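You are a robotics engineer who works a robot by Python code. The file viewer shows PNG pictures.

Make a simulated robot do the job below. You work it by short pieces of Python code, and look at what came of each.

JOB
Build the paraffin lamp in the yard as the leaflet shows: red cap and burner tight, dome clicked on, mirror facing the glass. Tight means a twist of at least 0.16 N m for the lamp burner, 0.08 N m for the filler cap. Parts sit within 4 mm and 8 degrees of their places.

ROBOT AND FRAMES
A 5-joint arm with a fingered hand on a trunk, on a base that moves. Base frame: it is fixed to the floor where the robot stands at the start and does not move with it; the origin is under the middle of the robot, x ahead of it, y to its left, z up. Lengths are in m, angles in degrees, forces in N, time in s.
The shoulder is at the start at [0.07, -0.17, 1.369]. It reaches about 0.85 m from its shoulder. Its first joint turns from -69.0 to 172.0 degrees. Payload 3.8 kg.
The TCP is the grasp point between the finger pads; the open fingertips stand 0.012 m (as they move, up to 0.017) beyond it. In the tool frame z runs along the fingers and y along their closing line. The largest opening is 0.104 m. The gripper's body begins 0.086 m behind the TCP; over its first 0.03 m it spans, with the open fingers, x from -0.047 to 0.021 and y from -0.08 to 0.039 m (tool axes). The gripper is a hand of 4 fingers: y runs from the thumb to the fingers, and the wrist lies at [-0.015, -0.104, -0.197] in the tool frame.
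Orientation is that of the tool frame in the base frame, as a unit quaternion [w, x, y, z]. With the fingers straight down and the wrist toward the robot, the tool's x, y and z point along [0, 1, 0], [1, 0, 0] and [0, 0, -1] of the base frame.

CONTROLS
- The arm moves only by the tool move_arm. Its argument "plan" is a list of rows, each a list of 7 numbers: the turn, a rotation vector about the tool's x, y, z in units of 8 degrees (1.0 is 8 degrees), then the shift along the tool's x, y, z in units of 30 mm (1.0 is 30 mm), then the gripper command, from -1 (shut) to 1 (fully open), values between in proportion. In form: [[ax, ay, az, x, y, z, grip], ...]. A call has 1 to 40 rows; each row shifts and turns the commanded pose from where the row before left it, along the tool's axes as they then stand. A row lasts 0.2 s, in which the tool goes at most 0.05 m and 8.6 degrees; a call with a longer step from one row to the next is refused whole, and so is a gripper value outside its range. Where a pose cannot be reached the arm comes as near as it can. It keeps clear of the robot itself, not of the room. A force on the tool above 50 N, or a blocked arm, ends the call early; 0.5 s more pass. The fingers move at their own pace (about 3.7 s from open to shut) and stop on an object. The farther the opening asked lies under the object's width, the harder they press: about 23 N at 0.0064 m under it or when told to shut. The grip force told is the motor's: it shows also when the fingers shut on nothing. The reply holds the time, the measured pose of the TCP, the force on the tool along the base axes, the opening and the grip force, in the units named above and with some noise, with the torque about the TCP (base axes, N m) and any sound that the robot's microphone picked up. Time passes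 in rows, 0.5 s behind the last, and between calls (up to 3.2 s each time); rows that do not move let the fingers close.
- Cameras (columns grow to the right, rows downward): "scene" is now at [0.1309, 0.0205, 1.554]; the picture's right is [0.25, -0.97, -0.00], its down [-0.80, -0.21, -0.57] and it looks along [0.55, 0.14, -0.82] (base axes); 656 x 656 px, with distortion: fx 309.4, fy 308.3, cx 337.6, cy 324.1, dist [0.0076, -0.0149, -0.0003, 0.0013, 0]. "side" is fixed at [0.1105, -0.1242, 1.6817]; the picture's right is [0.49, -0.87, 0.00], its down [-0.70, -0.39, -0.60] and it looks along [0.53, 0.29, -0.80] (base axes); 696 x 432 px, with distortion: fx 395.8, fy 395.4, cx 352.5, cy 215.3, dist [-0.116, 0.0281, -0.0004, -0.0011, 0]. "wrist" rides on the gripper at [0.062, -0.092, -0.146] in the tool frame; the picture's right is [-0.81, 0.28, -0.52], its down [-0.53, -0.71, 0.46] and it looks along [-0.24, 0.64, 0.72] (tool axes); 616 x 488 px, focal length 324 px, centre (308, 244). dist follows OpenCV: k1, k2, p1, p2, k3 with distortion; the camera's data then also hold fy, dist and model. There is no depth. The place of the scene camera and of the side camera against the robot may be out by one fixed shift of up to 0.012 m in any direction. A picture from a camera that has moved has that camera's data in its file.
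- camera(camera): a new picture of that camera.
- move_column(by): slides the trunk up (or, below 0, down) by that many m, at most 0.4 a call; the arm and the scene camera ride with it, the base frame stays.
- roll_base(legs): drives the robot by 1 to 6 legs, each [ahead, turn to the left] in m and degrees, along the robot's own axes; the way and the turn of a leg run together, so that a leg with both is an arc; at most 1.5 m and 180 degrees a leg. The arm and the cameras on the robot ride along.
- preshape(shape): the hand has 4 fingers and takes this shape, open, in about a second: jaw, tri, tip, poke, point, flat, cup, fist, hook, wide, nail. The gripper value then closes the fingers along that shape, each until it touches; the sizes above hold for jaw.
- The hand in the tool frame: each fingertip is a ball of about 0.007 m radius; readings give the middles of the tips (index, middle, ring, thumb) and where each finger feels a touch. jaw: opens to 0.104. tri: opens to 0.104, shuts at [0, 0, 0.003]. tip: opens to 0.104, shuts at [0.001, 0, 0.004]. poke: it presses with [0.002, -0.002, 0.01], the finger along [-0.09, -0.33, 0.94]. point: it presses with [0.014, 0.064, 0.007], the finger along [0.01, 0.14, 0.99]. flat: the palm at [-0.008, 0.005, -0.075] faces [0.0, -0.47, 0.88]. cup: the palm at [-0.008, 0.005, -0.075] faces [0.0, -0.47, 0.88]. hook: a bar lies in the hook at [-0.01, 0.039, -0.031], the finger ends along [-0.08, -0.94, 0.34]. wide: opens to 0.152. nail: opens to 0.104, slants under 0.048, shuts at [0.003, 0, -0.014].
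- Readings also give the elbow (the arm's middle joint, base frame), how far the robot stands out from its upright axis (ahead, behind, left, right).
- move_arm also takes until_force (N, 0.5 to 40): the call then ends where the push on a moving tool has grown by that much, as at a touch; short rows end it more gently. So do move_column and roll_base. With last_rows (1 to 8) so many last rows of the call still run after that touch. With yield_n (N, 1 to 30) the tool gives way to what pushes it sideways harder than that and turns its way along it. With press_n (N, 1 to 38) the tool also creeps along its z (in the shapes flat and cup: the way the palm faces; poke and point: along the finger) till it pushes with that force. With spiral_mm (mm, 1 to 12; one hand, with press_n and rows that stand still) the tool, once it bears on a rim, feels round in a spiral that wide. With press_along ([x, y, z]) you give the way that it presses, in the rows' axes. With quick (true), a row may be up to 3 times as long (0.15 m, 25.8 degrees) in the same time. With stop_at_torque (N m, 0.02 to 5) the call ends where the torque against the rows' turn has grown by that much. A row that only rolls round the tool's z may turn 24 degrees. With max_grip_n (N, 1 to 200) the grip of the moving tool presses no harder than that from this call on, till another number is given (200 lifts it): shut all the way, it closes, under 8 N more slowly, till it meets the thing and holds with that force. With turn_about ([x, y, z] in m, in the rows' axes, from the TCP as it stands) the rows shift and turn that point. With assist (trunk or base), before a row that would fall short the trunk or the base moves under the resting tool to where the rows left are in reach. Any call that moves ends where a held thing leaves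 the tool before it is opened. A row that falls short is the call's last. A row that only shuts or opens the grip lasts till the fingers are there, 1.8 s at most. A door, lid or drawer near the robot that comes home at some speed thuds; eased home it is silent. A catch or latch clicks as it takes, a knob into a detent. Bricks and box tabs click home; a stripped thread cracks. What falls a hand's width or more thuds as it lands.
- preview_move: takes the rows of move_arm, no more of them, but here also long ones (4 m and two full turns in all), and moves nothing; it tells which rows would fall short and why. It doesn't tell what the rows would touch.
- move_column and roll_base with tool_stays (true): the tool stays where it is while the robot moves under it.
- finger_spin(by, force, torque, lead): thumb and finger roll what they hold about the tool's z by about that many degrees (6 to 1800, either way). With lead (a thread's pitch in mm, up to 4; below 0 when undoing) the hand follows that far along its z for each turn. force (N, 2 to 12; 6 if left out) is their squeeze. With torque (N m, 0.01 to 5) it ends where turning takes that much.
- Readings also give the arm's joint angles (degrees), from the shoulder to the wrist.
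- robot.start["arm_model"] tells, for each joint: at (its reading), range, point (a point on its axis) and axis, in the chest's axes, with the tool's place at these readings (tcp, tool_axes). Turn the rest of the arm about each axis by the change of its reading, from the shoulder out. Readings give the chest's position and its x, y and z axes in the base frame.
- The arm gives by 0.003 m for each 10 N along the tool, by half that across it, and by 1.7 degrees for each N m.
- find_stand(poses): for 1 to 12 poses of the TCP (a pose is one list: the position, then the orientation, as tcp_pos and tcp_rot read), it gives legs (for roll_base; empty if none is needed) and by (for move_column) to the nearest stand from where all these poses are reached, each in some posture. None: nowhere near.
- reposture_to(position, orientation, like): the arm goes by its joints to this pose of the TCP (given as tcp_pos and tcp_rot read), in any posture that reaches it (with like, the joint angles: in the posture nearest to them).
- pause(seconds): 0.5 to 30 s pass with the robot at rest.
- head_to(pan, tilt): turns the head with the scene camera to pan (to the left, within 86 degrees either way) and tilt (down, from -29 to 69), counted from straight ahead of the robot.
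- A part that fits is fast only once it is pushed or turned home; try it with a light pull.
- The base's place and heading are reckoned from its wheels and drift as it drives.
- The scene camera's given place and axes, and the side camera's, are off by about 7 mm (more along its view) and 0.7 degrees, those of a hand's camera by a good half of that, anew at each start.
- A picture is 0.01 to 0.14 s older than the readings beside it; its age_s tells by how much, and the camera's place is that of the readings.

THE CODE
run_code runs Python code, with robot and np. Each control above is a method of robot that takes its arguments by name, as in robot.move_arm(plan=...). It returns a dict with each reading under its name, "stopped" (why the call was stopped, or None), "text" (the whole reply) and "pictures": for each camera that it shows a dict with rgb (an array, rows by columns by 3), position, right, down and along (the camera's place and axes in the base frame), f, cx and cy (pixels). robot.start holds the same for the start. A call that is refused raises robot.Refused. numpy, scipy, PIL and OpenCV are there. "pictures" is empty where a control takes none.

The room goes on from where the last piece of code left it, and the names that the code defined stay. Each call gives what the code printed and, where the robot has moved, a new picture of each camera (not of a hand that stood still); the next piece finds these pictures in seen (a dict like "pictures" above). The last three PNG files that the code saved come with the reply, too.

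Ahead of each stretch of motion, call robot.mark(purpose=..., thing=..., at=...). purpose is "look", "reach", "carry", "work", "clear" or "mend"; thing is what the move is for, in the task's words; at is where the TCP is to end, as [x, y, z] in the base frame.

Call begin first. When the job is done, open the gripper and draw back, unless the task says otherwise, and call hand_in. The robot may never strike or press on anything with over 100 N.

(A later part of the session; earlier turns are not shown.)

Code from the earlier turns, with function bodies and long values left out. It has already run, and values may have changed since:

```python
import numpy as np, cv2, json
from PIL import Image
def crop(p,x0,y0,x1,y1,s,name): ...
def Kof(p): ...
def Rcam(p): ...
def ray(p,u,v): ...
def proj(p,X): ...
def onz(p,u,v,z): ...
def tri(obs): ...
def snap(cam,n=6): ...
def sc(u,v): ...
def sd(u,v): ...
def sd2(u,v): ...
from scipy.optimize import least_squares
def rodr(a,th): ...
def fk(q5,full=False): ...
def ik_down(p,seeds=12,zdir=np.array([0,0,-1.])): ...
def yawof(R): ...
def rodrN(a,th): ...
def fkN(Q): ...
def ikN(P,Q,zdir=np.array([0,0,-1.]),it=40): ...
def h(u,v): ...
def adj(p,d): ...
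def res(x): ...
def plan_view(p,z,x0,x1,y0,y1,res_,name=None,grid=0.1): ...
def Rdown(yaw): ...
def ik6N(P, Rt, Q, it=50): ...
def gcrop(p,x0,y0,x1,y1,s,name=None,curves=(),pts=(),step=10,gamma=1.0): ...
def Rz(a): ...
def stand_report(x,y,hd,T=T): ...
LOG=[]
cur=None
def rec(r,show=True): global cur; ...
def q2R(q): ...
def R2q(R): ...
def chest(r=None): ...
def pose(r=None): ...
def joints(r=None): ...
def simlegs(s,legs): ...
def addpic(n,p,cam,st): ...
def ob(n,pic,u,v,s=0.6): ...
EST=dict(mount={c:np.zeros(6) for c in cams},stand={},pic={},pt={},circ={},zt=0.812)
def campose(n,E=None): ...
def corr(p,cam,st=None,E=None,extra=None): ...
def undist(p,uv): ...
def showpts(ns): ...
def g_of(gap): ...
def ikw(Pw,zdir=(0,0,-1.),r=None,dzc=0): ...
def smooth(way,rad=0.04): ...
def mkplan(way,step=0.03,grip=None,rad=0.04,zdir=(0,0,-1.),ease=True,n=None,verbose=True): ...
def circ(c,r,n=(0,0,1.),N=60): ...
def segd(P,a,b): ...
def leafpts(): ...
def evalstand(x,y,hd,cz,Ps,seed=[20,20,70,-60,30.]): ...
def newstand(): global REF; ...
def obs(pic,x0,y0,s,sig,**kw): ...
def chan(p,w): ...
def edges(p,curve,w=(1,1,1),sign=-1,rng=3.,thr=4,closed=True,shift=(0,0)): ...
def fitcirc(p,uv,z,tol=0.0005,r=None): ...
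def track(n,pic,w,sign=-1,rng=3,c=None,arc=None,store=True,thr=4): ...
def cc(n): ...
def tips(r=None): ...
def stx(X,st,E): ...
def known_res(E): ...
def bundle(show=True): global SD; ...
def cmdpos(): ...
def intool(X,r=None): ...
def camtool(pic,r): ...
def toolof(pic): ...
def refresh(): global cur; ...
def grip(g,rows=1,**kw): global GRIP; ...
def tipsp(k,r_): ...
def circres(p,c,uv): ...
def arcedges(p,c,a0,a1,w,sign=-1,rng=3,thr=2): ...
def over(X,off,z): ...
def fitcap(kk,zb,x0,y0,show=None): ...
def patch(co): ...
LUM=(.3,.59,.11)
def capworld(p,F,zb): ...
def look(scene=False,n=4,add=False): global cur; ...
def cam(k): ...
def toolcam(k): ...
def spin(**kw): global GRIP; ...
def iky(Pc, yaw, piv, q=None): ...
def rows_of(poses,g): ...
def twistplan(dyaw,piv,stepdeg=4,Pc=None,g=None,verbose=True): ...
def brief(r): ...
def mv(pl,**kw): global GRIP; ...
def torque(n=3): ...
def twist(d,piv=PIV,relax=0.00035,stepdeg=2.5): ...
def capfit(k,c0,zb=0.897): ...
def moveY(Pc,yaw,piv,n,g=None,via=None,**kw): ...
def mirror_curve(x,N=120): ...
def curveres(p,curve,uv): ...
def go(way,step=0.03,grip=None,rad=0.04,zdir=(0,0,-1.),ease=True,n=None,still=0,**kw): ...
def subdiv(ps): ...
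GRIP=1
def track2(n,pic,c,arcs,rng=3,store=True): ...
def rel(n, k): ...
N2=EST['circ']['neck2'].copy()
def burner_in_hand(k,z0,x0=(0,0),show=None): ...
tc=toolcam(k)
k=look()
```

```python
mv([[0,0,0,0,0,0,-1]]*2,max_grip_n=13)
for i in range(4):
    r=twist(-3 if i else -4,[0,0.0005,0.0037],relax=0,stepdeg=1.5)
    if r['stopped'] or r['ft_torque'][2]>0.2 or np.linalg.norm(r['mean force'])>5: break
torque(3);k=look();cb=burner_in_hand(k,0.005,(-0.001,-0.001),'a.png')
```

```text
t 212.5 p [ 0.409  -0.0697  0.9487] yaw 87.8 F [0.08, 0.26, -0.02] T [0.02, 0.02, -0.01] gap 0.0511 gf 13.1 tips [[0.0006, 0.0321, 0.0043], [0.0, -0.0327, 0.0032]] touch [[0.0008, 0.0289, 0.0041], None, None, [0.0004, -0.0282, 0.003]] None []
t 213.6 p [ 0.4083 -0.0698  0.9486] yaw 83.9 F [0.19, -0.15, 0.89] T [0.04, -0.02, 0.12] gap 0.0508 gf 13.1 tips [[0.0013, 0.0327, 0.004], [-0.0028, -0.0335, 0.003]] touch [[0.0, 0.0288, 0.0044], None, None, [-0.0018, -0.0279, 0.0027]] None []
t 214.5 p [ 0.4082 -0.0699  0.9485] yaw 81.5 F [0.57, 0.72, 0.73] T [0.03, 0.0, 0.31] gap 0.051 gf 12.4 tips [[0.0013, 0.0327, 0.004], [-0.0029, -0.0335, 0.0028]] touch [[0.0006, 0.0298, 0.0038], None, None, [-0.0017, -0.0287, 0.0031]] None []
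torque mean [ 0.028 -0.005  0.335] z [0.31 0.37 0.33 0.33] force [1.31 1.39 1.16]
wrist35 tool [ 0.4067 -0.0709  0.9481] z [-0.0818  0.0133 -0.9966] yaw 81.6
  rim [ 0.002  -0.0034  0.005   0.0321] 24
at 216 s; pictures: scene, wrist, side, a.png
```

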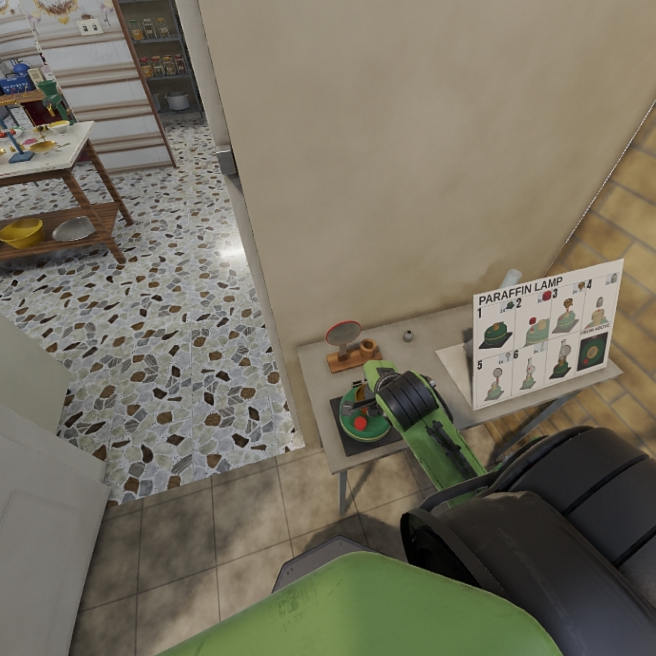

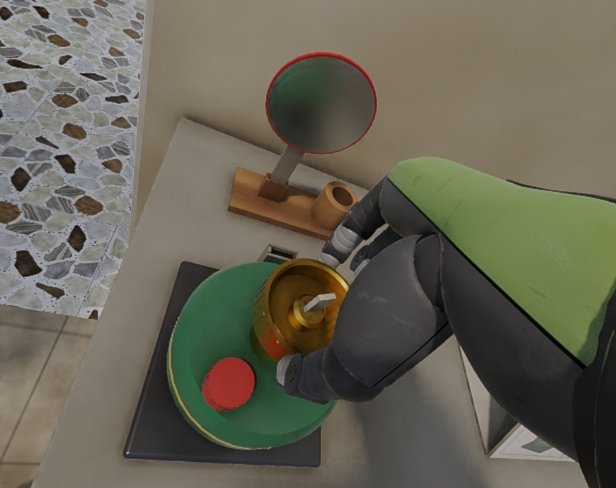

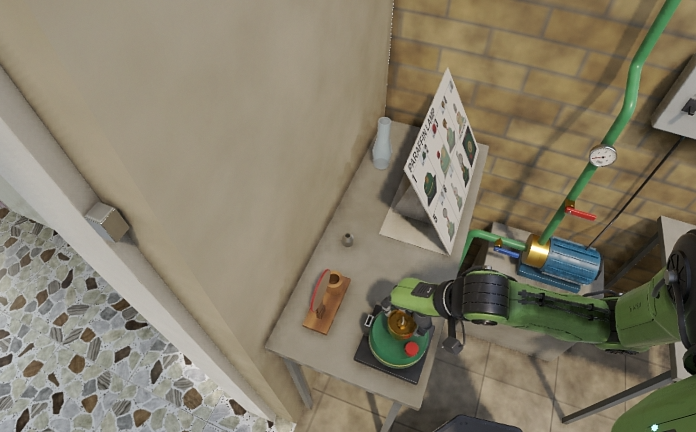

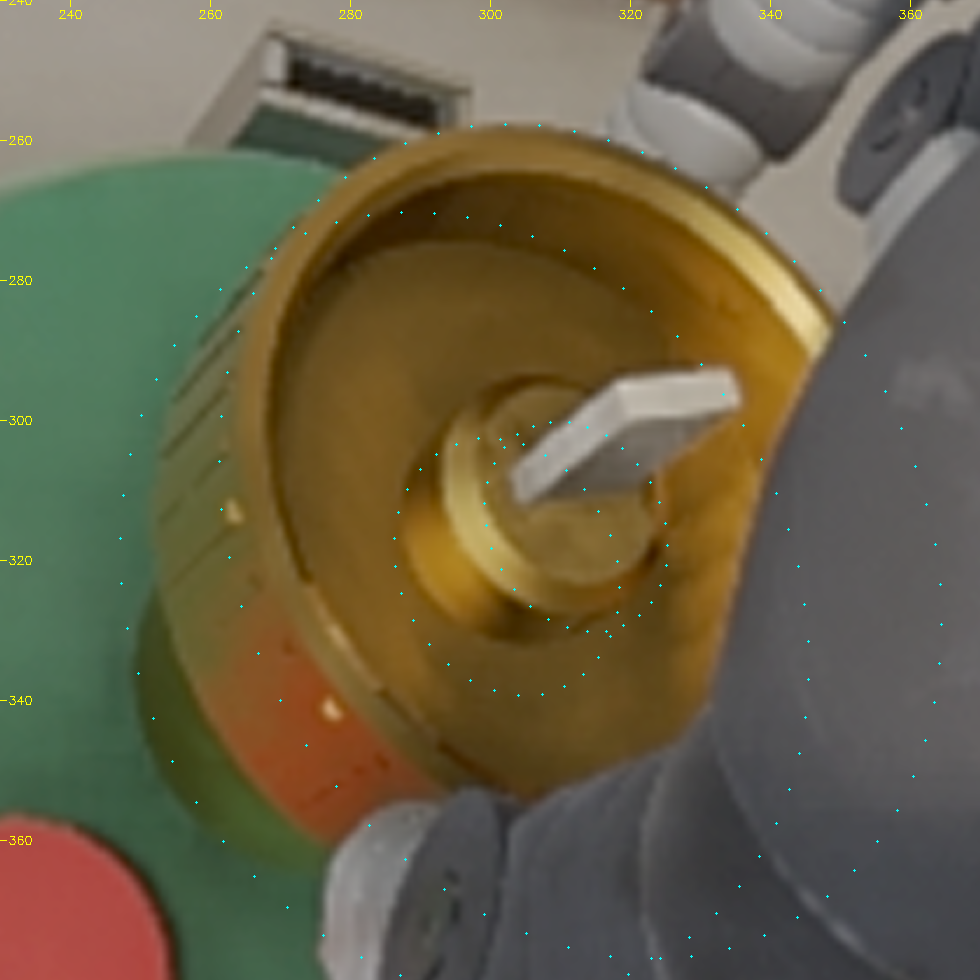

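```python
print([l['text'].split('\n')[-1] for l in LOG[-7:]])
robot.mark(purpose='clear',thing='lamp burner',at=[0.425,-0.05,1.0])
mv([[0,0,0,0,0,0,g_of(0.07)]]*2)
p,R=pose()
go([p+[0,0,0.035],[0.425,-0.05,1.0]],step=0.015,rad=0.015)
kB=look()
robot.mark(purpose='reach',thing='dome',at=[0.587,0.158,0.842])
go([[0.53,0.07,0.985],[0.586,0.157,0.895]],step=0.03,grip=g_of(0.046))
k=look();D=EST['circ']['domeT']
def domec(D): return [circ(D[:3],D[3]),circ([D[0],D[1],D[2]-0.013],0.0145),circ([D[0],D[1],D[2]-0.033],0.0145)]
Image.fromarray(np.hstack([gcrop(campose('wrist7'),150,340,260,450,6,None,domec(D),gamma=.6,step=20),gcrop(campose('wrist4'),255,250,310,305,12,None,domec(D),gamma=.6)])).save('a.png')
gcrop(cam(k),210,270,330,390,7,'b.png',domec(D),gamma=.6,step=20)
gcrop(cam(kB),150,260,320,440,6,'c.png',[circ([N2[0],N2[1],0.9535],0.029),circ([N2[0],N2[1],0.9385],0.0102),circ([N2[0],N2[1],0.8956],0.0559)],gamma=.7,step=20);
```

```text
['stopped: the twist at the wrist rose to the torque asked for', 'head pan, tilt: [-25.0, 50.0]', 'head pan, tilt: [-25.0, 50.0]', 'head pan, tilt: [-25.0, 50.0]', 'head pan, tilt: [-25.0, 50.0]', 'head pan, tilt: [-25.0, 50.0]', 'head pan, tilt: [-25.0, 50.0]']
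t 217.5 p [ 0.4086 -0.0705  0.9483] yaw 81.2 F [0.27, 0.27, 0.34] T [-0.04, 0.01, -0.02] gap 0.0709 gf 0.0 tips [[0.0004, 0.0422, 0.0039], [0.0004, -0.0428, 0.0032]] touch None None []
rows 7 end q [ -8.  20. 138. -98.  35.] yaw 79.0
t 219.3 p [ 0.4232 -0.0494  1.0007] yaw 78.7 F [-0.4, -0.1, -0.2] T [-0.02, 0.03, 0.01] gap 0.0709 gf 0.1 tips [[0.0004, 0.0422, 0.0039], [0.0004, -0.0428, 0.0032]] touch None None []
   err mm [-1.8  0.6  0.7] z axis [-0.0022 -0.0018 -1.    ] []
wrist36 tool [ 0.424  -0.0494  1.    ] z [-0.0029 -0.0008 -1.    ] yaw 78.8
rows 12 end q [ 19.  29.  73. -69.  50.] yaw 51.3
t 222.3 p [0.5867 0.158  0.8935] yaw 51.2 F [-0.2, 0.1, -0.2] T [0.01, 0.04, 0.02] gap 0.045 gf 0.0 tips [[0.0006, 0.0302, 0.0042], [0.0, -0.0312, 0.0033]] touch None None []
   err mm [ 0.7  1.  -1.5] z axis [-0.0013 -0.0038 -1.    ] []
wrist37 tool [0.5863 0.1575 0.8938] z [-0.001  -0.0053 -1.    ] yaw 51.2
at 222 s; pictures: scene, wrist, side, a.png, b.png, c.png
```

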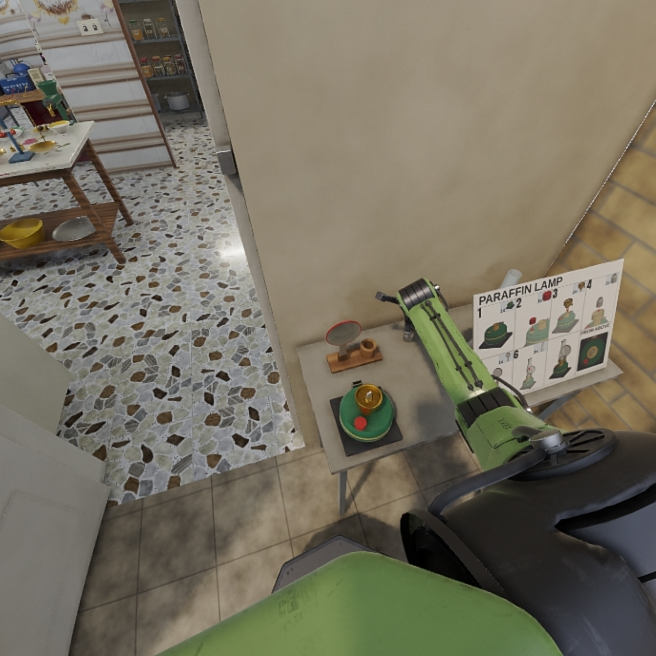

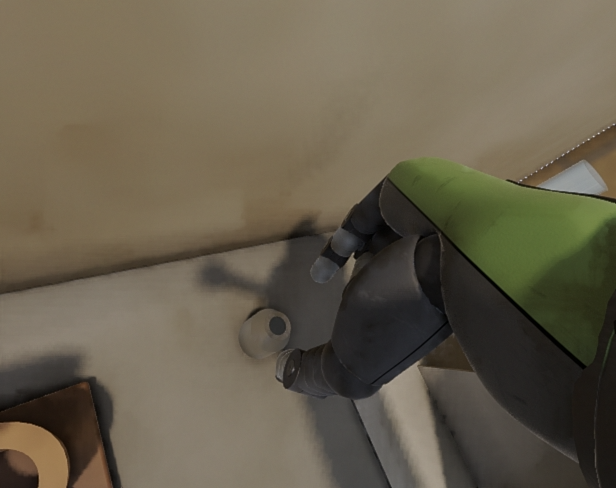

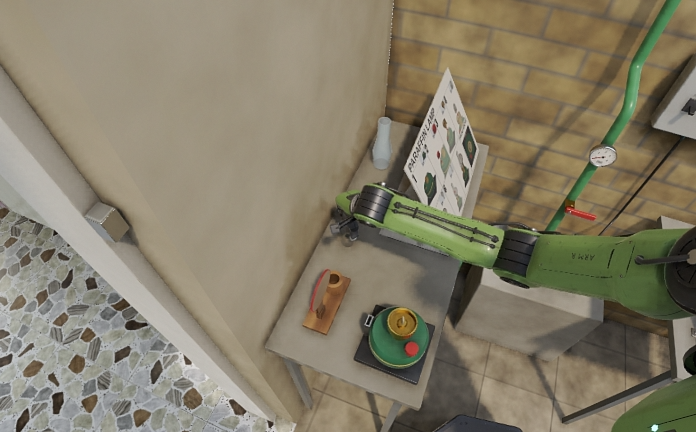

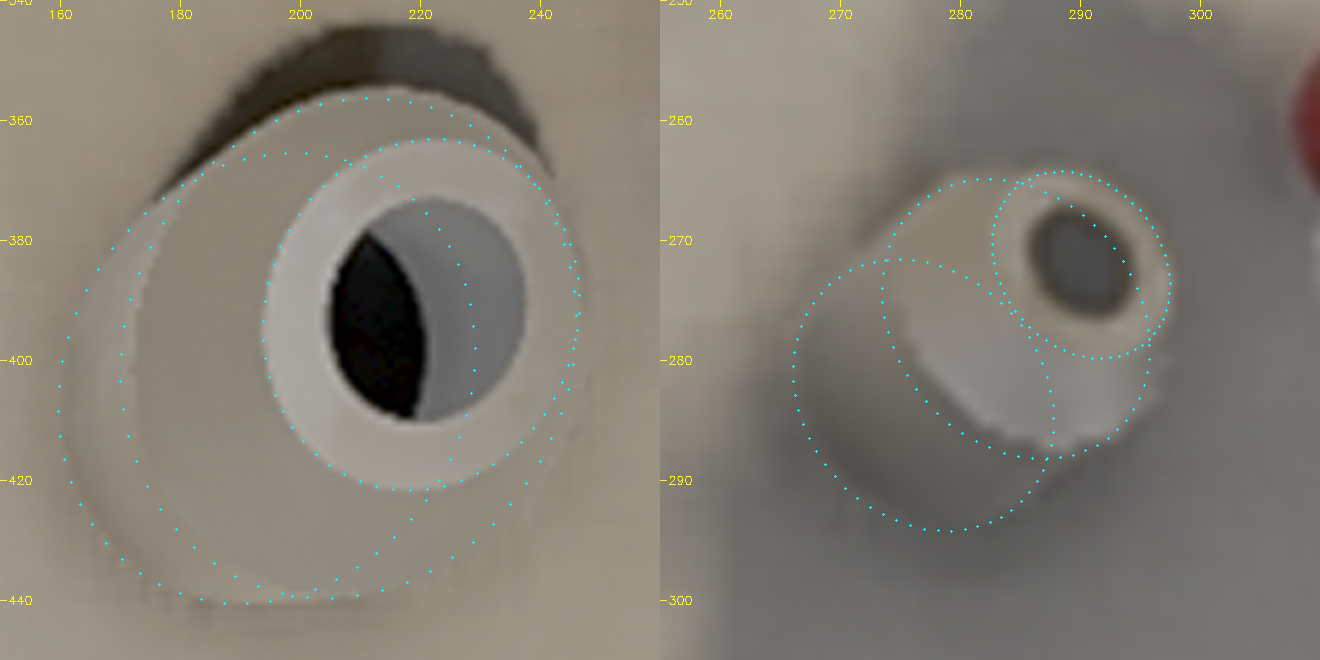

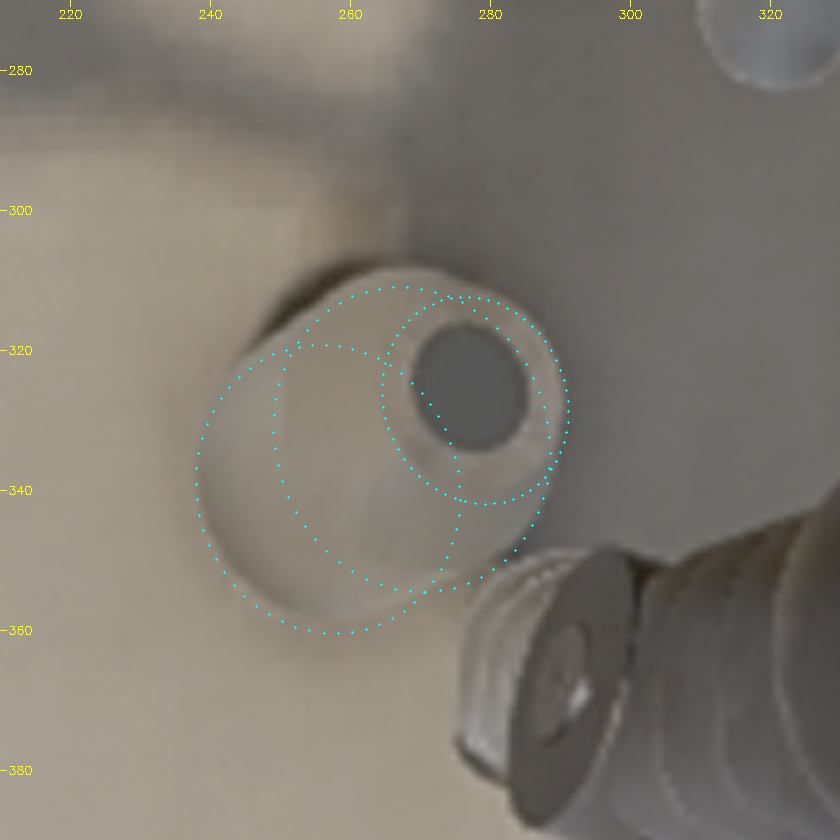

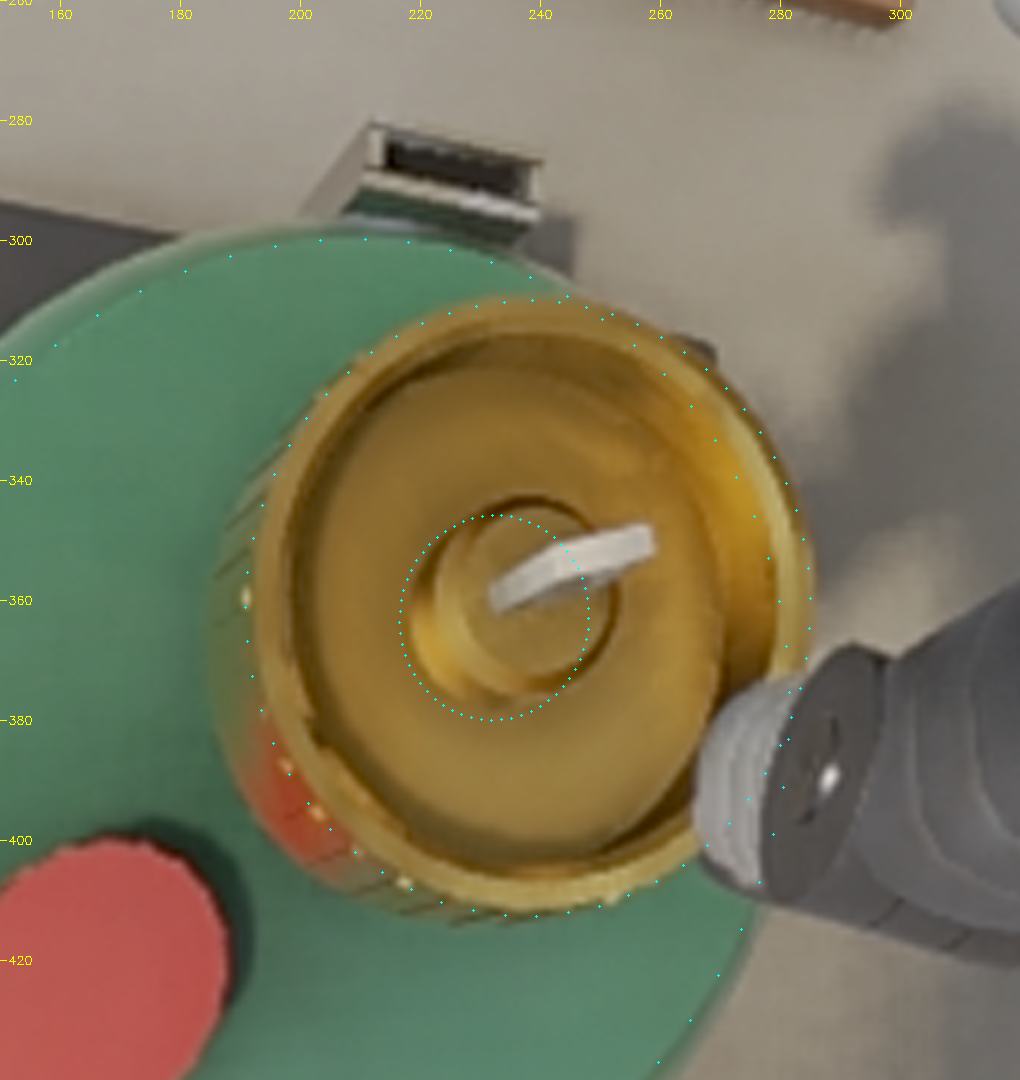

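```python
cd=track2('domeI',k,[*onz(cam(k),277,325,0.853),0.006],[(0,360,LUM,1)],store=False)
cd2=0.7*cd[:2]+0.3*D[:2]
tg=over(cd2,np.array([-0.0003,-0.001,0]),0.8425)
go([tg],step=0.012)
k=look();cd=track2('domeI',k,[*cd[:3],0.006],[(0,360,LUM,1)],store=False,rng=4);print(intool(cd[:3]))
gcrop(cam(k),250,250,370,380,7,'a.png',domec([*cd[:3],0.0095]),gamma=.6,step=20);
```

```text
domeI [0.5867 0.1591 0.853  0.006 ] 90
rows 7 end q [ 20.  27.  62. -56.  46.] yaw 56.3
t 223.9 p [0.5876 0.1595 0.8421] yaw 56.5 F [-0.9, 0.1, 0.1] T [0.0, -0.01, -0.03] gap 0.045 gf 0.1 tips [[0.0006, 0.0302, 0.0042], [0.0, -0.0312, 0.0033]] touch None None []
   err mm [ 0.5 -0.3 -0.4] z axis [-0.0002  0.0063 -1.    ] []
wrist38 tool [0.587  0.159  0.8421] z [-0.0001  0.0039 -1.    ] yaw 56.5
  domeI [0.5864 0.158  0.853  0.006 ] 87
[ 0.     -0.0011 -0.0109]
at 224 s; pictures: scene, wrist, side, a.png
```

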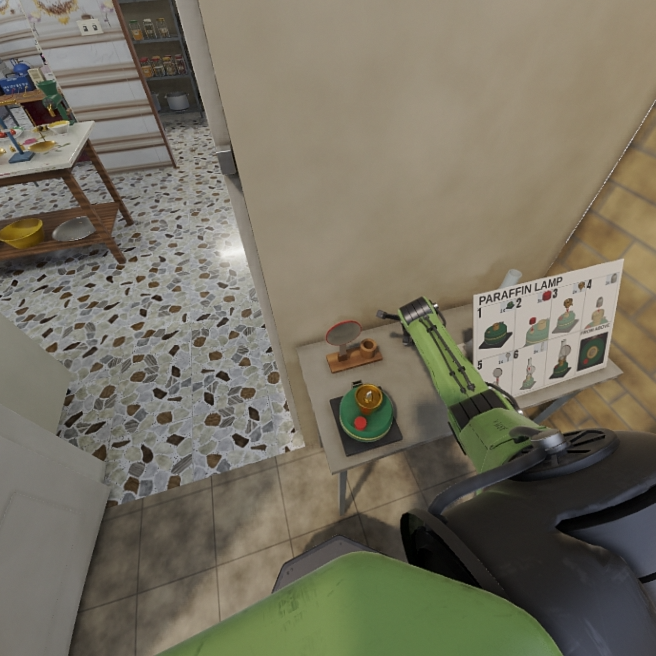

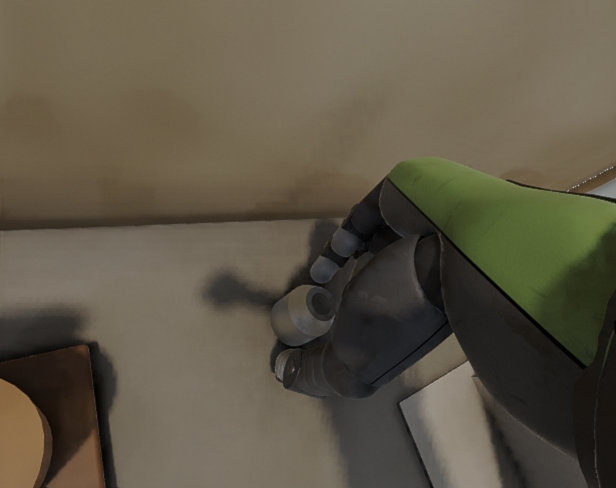

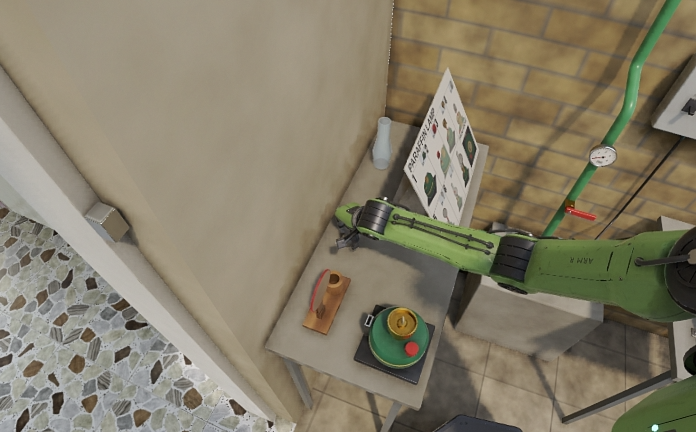

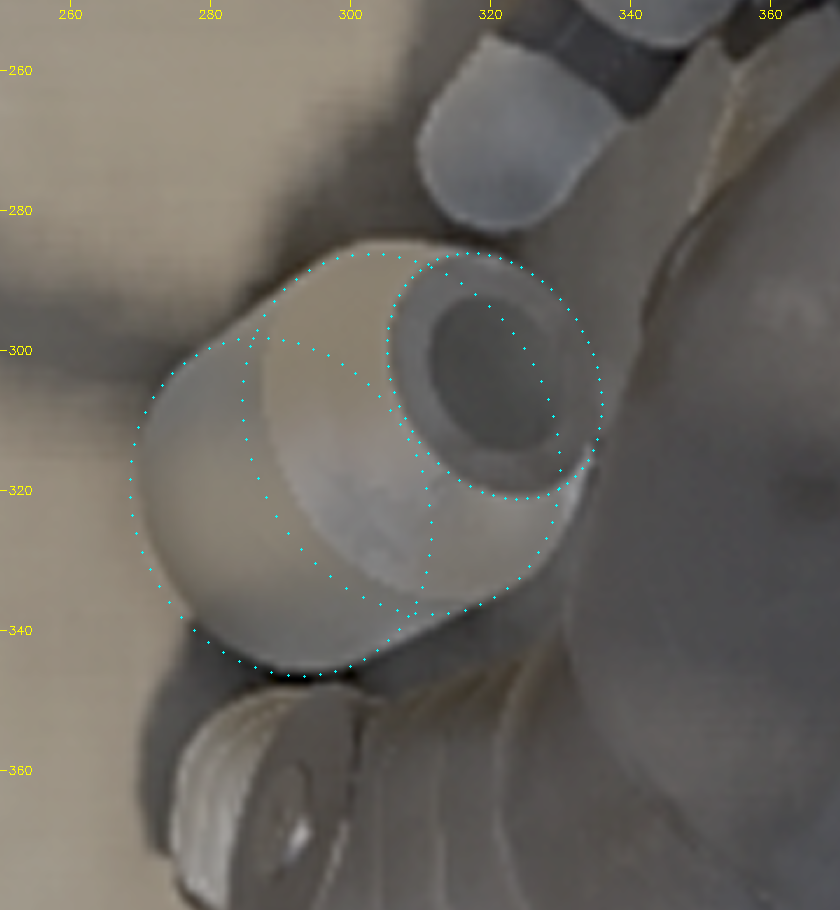

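```python
mv([[0,0,0,0,0,0,-1]]*3,max_grip_n=10)
kD0=look();zD=pose()[0][2]
assert cur.get('touch') and cur['finger_gap']>0.018
robot.mark(purpose='carry',thing='dome',at=[float(N2[0]),float(N2[1]),0.963])
p0=pose()[0];doff=np.array([0,-0.001,0])
go([p0+[-0.002,-0.003,0.06],[0.51,0.06,1.0],over(N2,doff,1.005)],step=0.028)
k=look();tc=toolcam(k)
cd=track2('domeI',tc,[0,-0.001,0.853-zD,0.006],[(0,360,LUM,1)],store=False,rng=4)
track2('domeI before',toolcam(kD0),[0,-0.001,0.853-zD,0.006],[(0,360,LUM,1)],store=False,rng=4)
cb=track2('rim',k,[N2[0],N2[1],0.9535,0.029],[(85,140,(1,0,0),-1),(165,270,LUM,-1)],store=False)
gcrop(cam(k),200,260,350,400,7,'a.png',[circ(cb[:3],cb[3])],gamma=.7,step=20)
gcrop(tc,250,270,350,360,6,'b.png',domec([*cd[:3],0.0095]),gamma=.7,step=20);
```

```text
t 226.0 p [0.5876 0.1595 0.8423] yaw 56.5 F [0.0, -0.12, 0.22] T [0.01, 0.02, 0.0] gap 0.0245 gf 9.3 tips [[0.0009, 0.0194, 0.0039], [-0.0005, -0.019, 0.0032]] touch [[0.0001, 0.0142, 0.0041], None, None, [0.0005, -0.0149, 0.0031]] None []
wrist39 tool [0.587  0.1589 0.8423] z [-0.0001  0.0041 -1.    ] yaw 56.5
rows 16 end q [-10.  17. 142. -98.  29.] yaw 84.8
t 229.7 p [ 0.4093 -0.0702  1.0073] yaw 85.1 F [-0.8, -1.1, 0.0] T [-0.04, -0.03, 0.0] gap 0.0247 gf 9.6 tips [[0.0009, 0.0194, 0.0039], [0.0013, -0.0187, 0.0031]] touch [[0.0005, 0.0138, 0.0039], None, None, [0.0012, -0.0138, 0.0035]] None []
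   err mm [2.3 0.1 2.3] z axis [ 0.0042  0.0038 -1.    ] []
wrist40 tool [ 0.4087 -0.0707  1.0067] z [ 0.0047  0.0034 -1.    ] yaw 85.0
  domeI [-0.0003 -0.0016  0.0107  0.006 ] 90
  domeI before [-0.0001 -0.0017  0.0107  0.006 ] 87
  rim [ 0.4082 -0.0707  0.9535  0.0292] 32
at 230 s; pictures: scene, wrist, side, a.png, b.png
```

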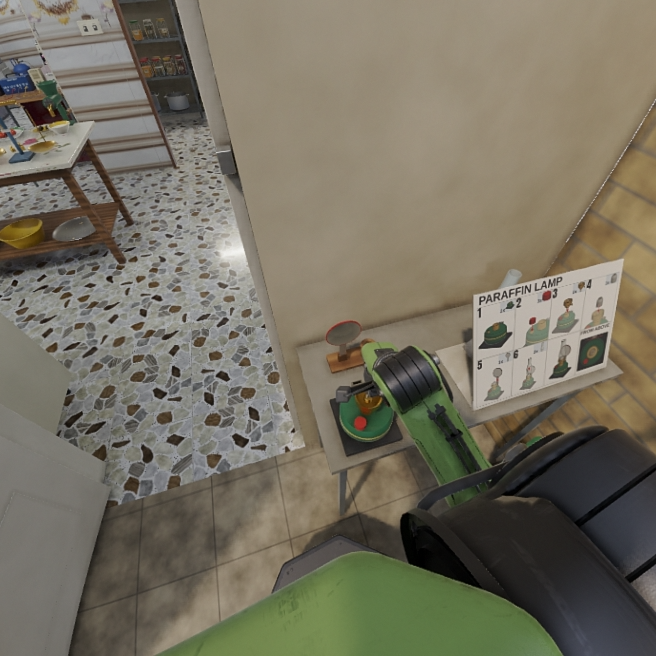

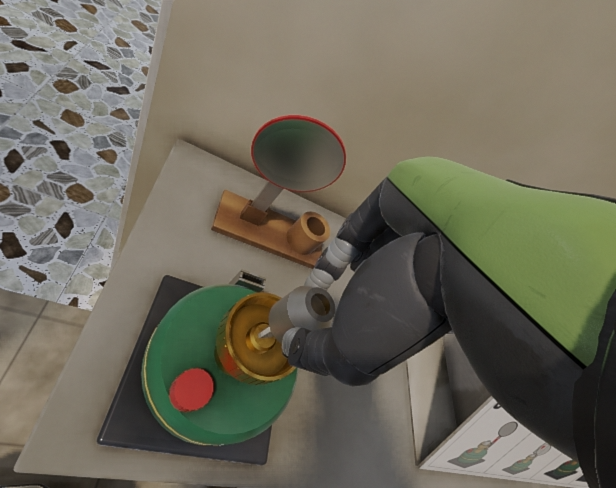

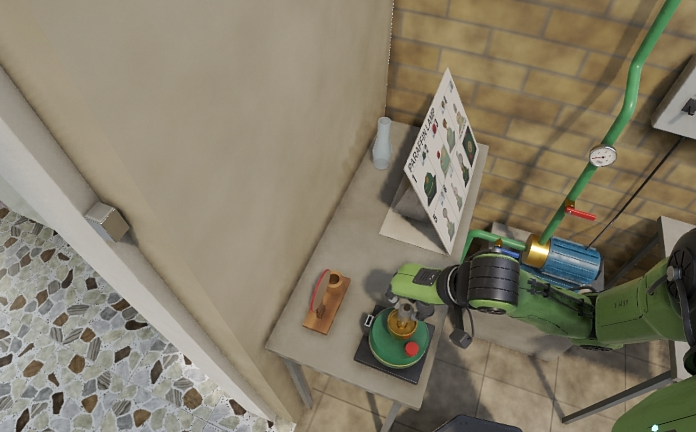

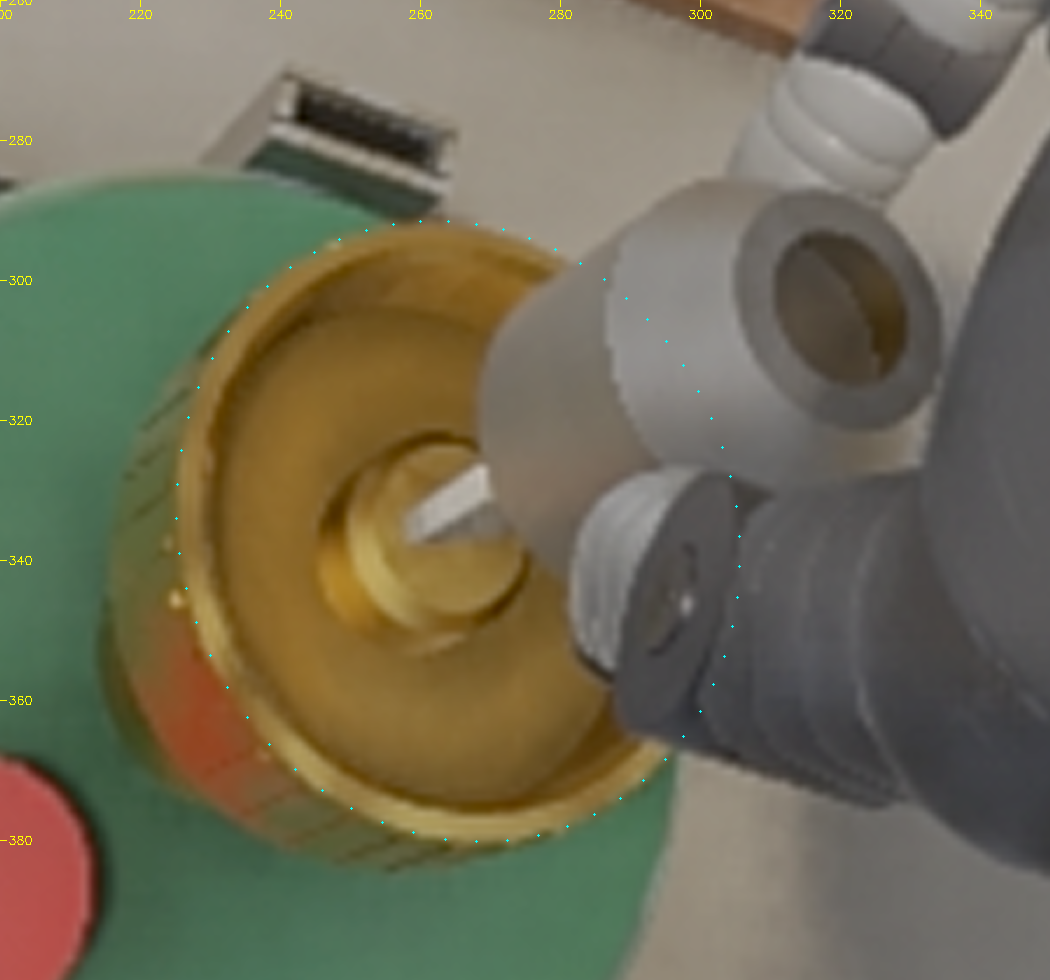

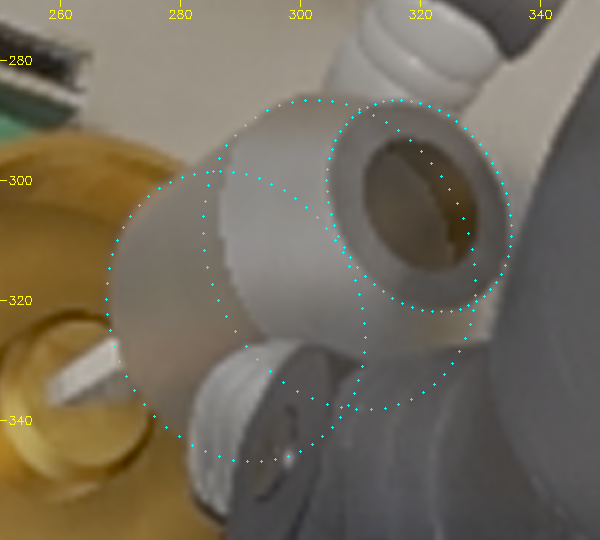

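```python
doff=np.array([0.0003,-0.0016,0])
go([over(cb,doff,0.977)],step=0.01)
k=look();cb2=track2('rim',k,cb,[(95,140,(1,0,0),-1),(165,235,LUM,-1)],store=False,rng=2.5)
p=cam(k);ee=np.vstack([arcedges(p,cb,85,140,(1,0,0),-1,2.5),arcedges(p,cb,165,235,LUM,-1,2.5)])
s=least_squares(lambda x:circres(p,np.array([x[0],x[1],0.9535,0.0291]),ee),cb[:2],x_scale=1e-3,loss='cauchy',f_scale=.5);cb2=np.r_[s.x,0.9535,0.0291];print(cb2,intool([*s.x,0.955])-doff)
gcrop(p,220,250,370,390,7,'a.png',[circ(cb2[:3],cb2[3])],gamma=.7,step=20);
```

```text
rows 5 end q [-13.  17. 138. -90.  28.] yaw 86.2
t 231.2 p [ 0.4064 -0.0685  0.9772] yaw 85.8 F [1.2, 0.2, -0.7] T [0.0, 0.01, 0.02] gap 0.0247 gf 9.6 tips [[0.0009, 0.0194, 0.0039], [0.0013, -0.0187, 0.0031]] touch [[0.0014, 0.0141, 0.0041], None, None, [0.0005, -0.014, 0.0025]] None []
   err mm [-2.2  0.6  0.2] z axis [-0.0061 -0.0038 -1.    ] []
wrist41 tool [ 0.4065 -0.0689  0.9767] z [-0.006  -0.0048 -1.    ] yaw 85.8
  rim [ 0.4075 -0.0703  0.9535  0.0299] 22
[ 0.4068 -0.0707  0.9535  0.0291] [-0.0009 -0.0001  0.0217]
at 231 s; pictures: scene, wrist, side, a.png
```

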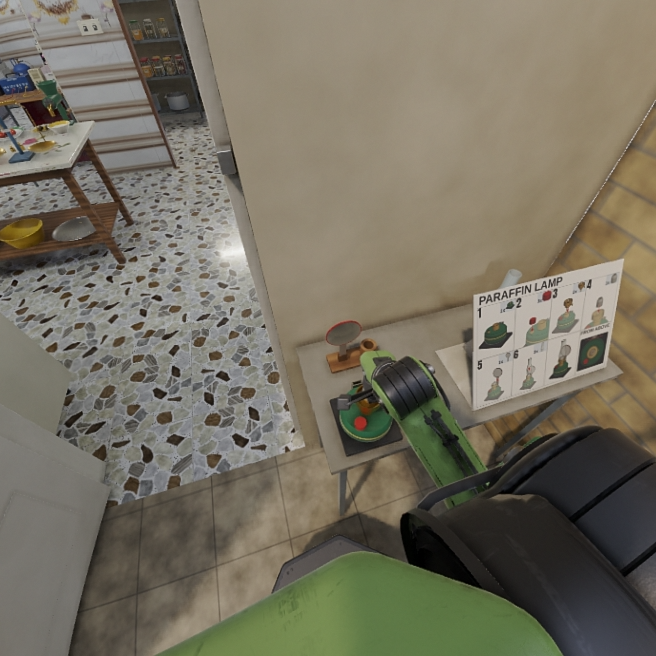

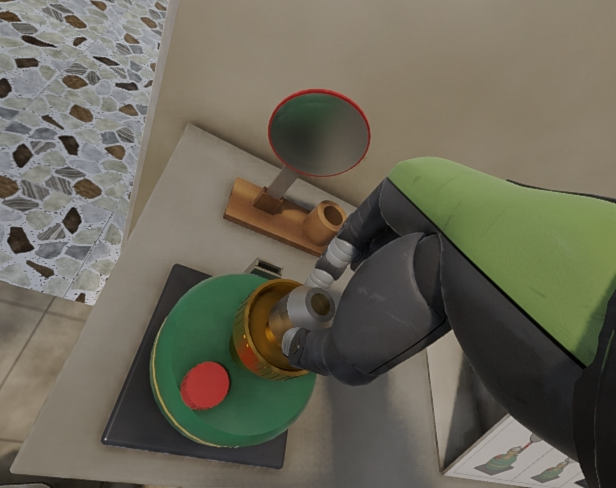

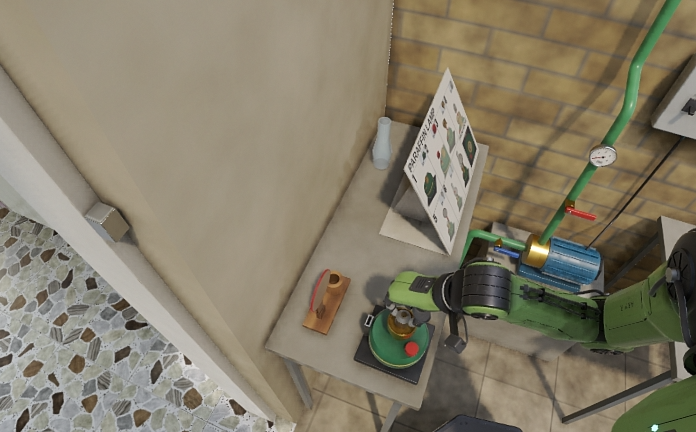

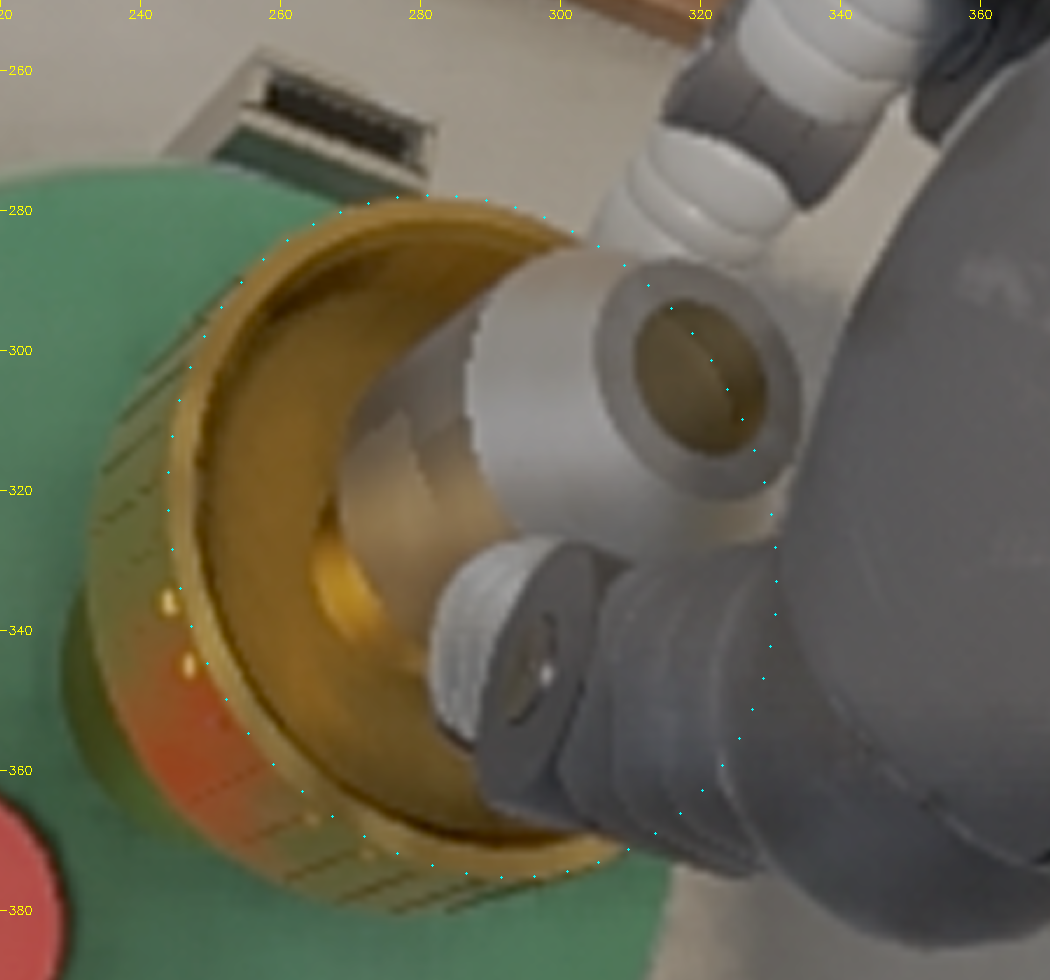

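```python
robot.mark(purpose='work',thing='dome',at=[0.4073,-0.069,0.962])
r=go([[0.4073,-0.069,0.973],[0.4073,-0.069,0.955]],step=0.0015,ease=False,rad=0.001,until_force=9,still=2,last_rows=2)
print(r['text'].split('head pan')[1], [k_ for k_ in r if k_ not in LOG[-2]])
k=look();tc=toolcam(k)
cd=track2('domeI',tc,[0,-0.001,0.853-zD,0.006],[(0,360,LUM,0)],store=False,rng=4)
gcrop(cam(k),220,250,370,390,7,'a.png',[circ(cb2[:3],cb2[3])],gamma=.7,step=20);
```

```text
rows 15 end q [-15.  17. 134. -85.  27.] yaw 87.5
t 235.1 p [ 0.4066 -0.0698  0.9591] yaw 87.6 F [-0.05, -1.98, 2.76] T [0.02, 0.02, -0.05] gap 0.0253 gf 10.0 tips [[0.0007, 0.0177, 0.0043], [0.0014, -0.0203, 0.0023]] touch [[0.0009, 0.013, 0.0039], None, None, [0.0012, -0.0147, 0.0035]] None ['heard: snap']
   err mm [-0.7 -0.8  4.1] z axis [ 0.0021  0.004  -1.    ] ['a touch in row 16; it went on from row 17']
, tilt: [-25.0, 50.0]
heard: snap ['mean force', 'a touch in row 16; it went on from row 17', 'heard', 'pictures']
wrist42 tool [ 0.4065 -0.0693  0.9594] z [ 0.0005  0.0041 -1.    ] yaw 87.6
  domeI [-0.0001 -0.0021  0.0107  0.006 ] 79
at 235 s; pictures: scene, wrist, side, a.png
```

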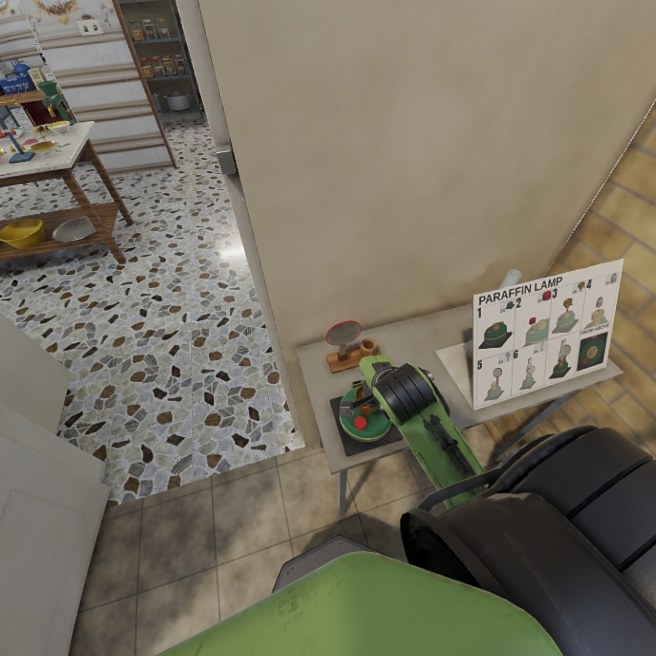

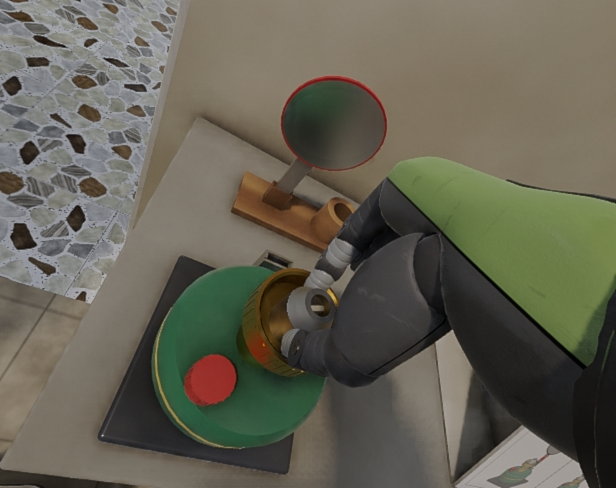

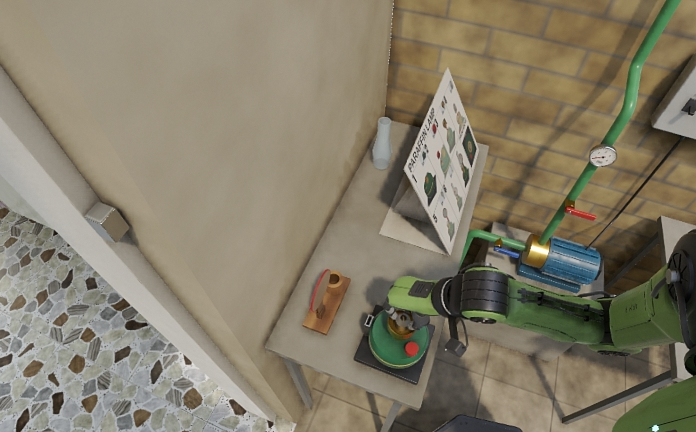

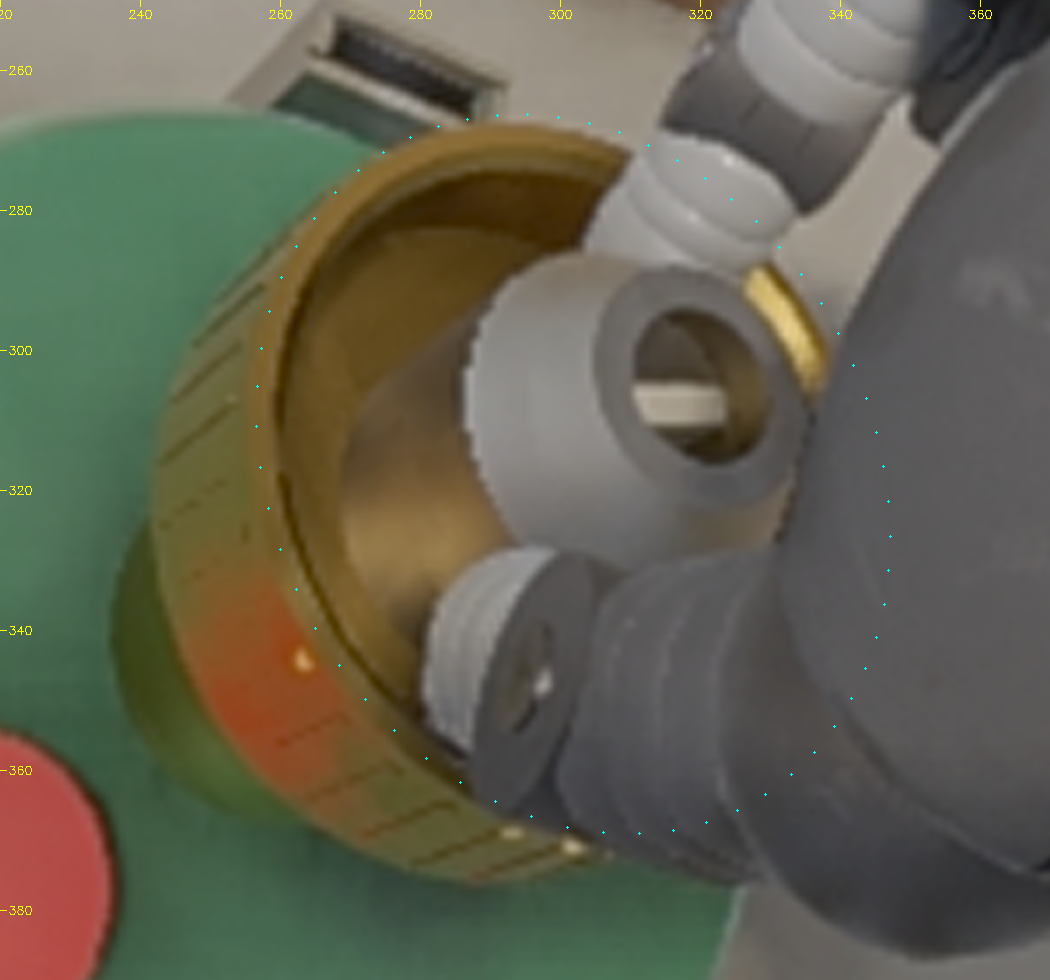

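```python
def rel_move(d,n=1,g=None,still=2,**kw):
    R=pose()[1];g=GRIP if g is None else g;s=(R.T@np.array(d,float)/0.03/n).tolist()
    return mv([[0,0,0,*s,g]]*n+[[0,0,0,0,0,0,g]]*still,**kw)
for i in range(3):
    r=rel_move([0,-0.0003 if i==0 else 0,0.0018 if i==0 else 0.0009],2,still=3)
    if r['mean force'][2]<-1.5: break
k=look();cd=track2('domeI',k,[0.4066,-0.071,0.970,0.006],[(0,360,LUM,0)],store=False,rng=4)
```

```text
t 236.2 p [ 0.4067 -0.0698  0.9595] yaw 87.5 F [0.69, -1.19, 0.9] T [0.03, 0.01, 0.0] gap 0.025 gf 9.5 tips [[0.0007, 0.0177, 0.0043], [0.0014, -0.0203, 0.0023]] touch [[0.001, 0.0132, 0.0043], None, None, [0.0009, -0.015, 0.0034]] None []
t 237.3 p [ 0.4077 -0.0698  0.9596] yaw 87.6 F [-0.01, -0.83, -2.16] T [0.04, -0.03, 0.03] gap 0.0249 gf 9.8 tips [[0.0007, 0.0177, 0.0043], [0.0014, -0.0203, 0.0023]] touch [[0.0005, 0.0141, 0.0031], None, None, [0.0012, -0.0137, 0.0025]] None []
wrist43 tool [ 0.4073 -0.0692  0.9603] z [ 0.0022  0.0036 -1.    ] yaw 87.6
  domeI [ 0.407  -0.0713  0.97    0.006 ] 87
at 237 s; pictures: scene, wrist, side
```

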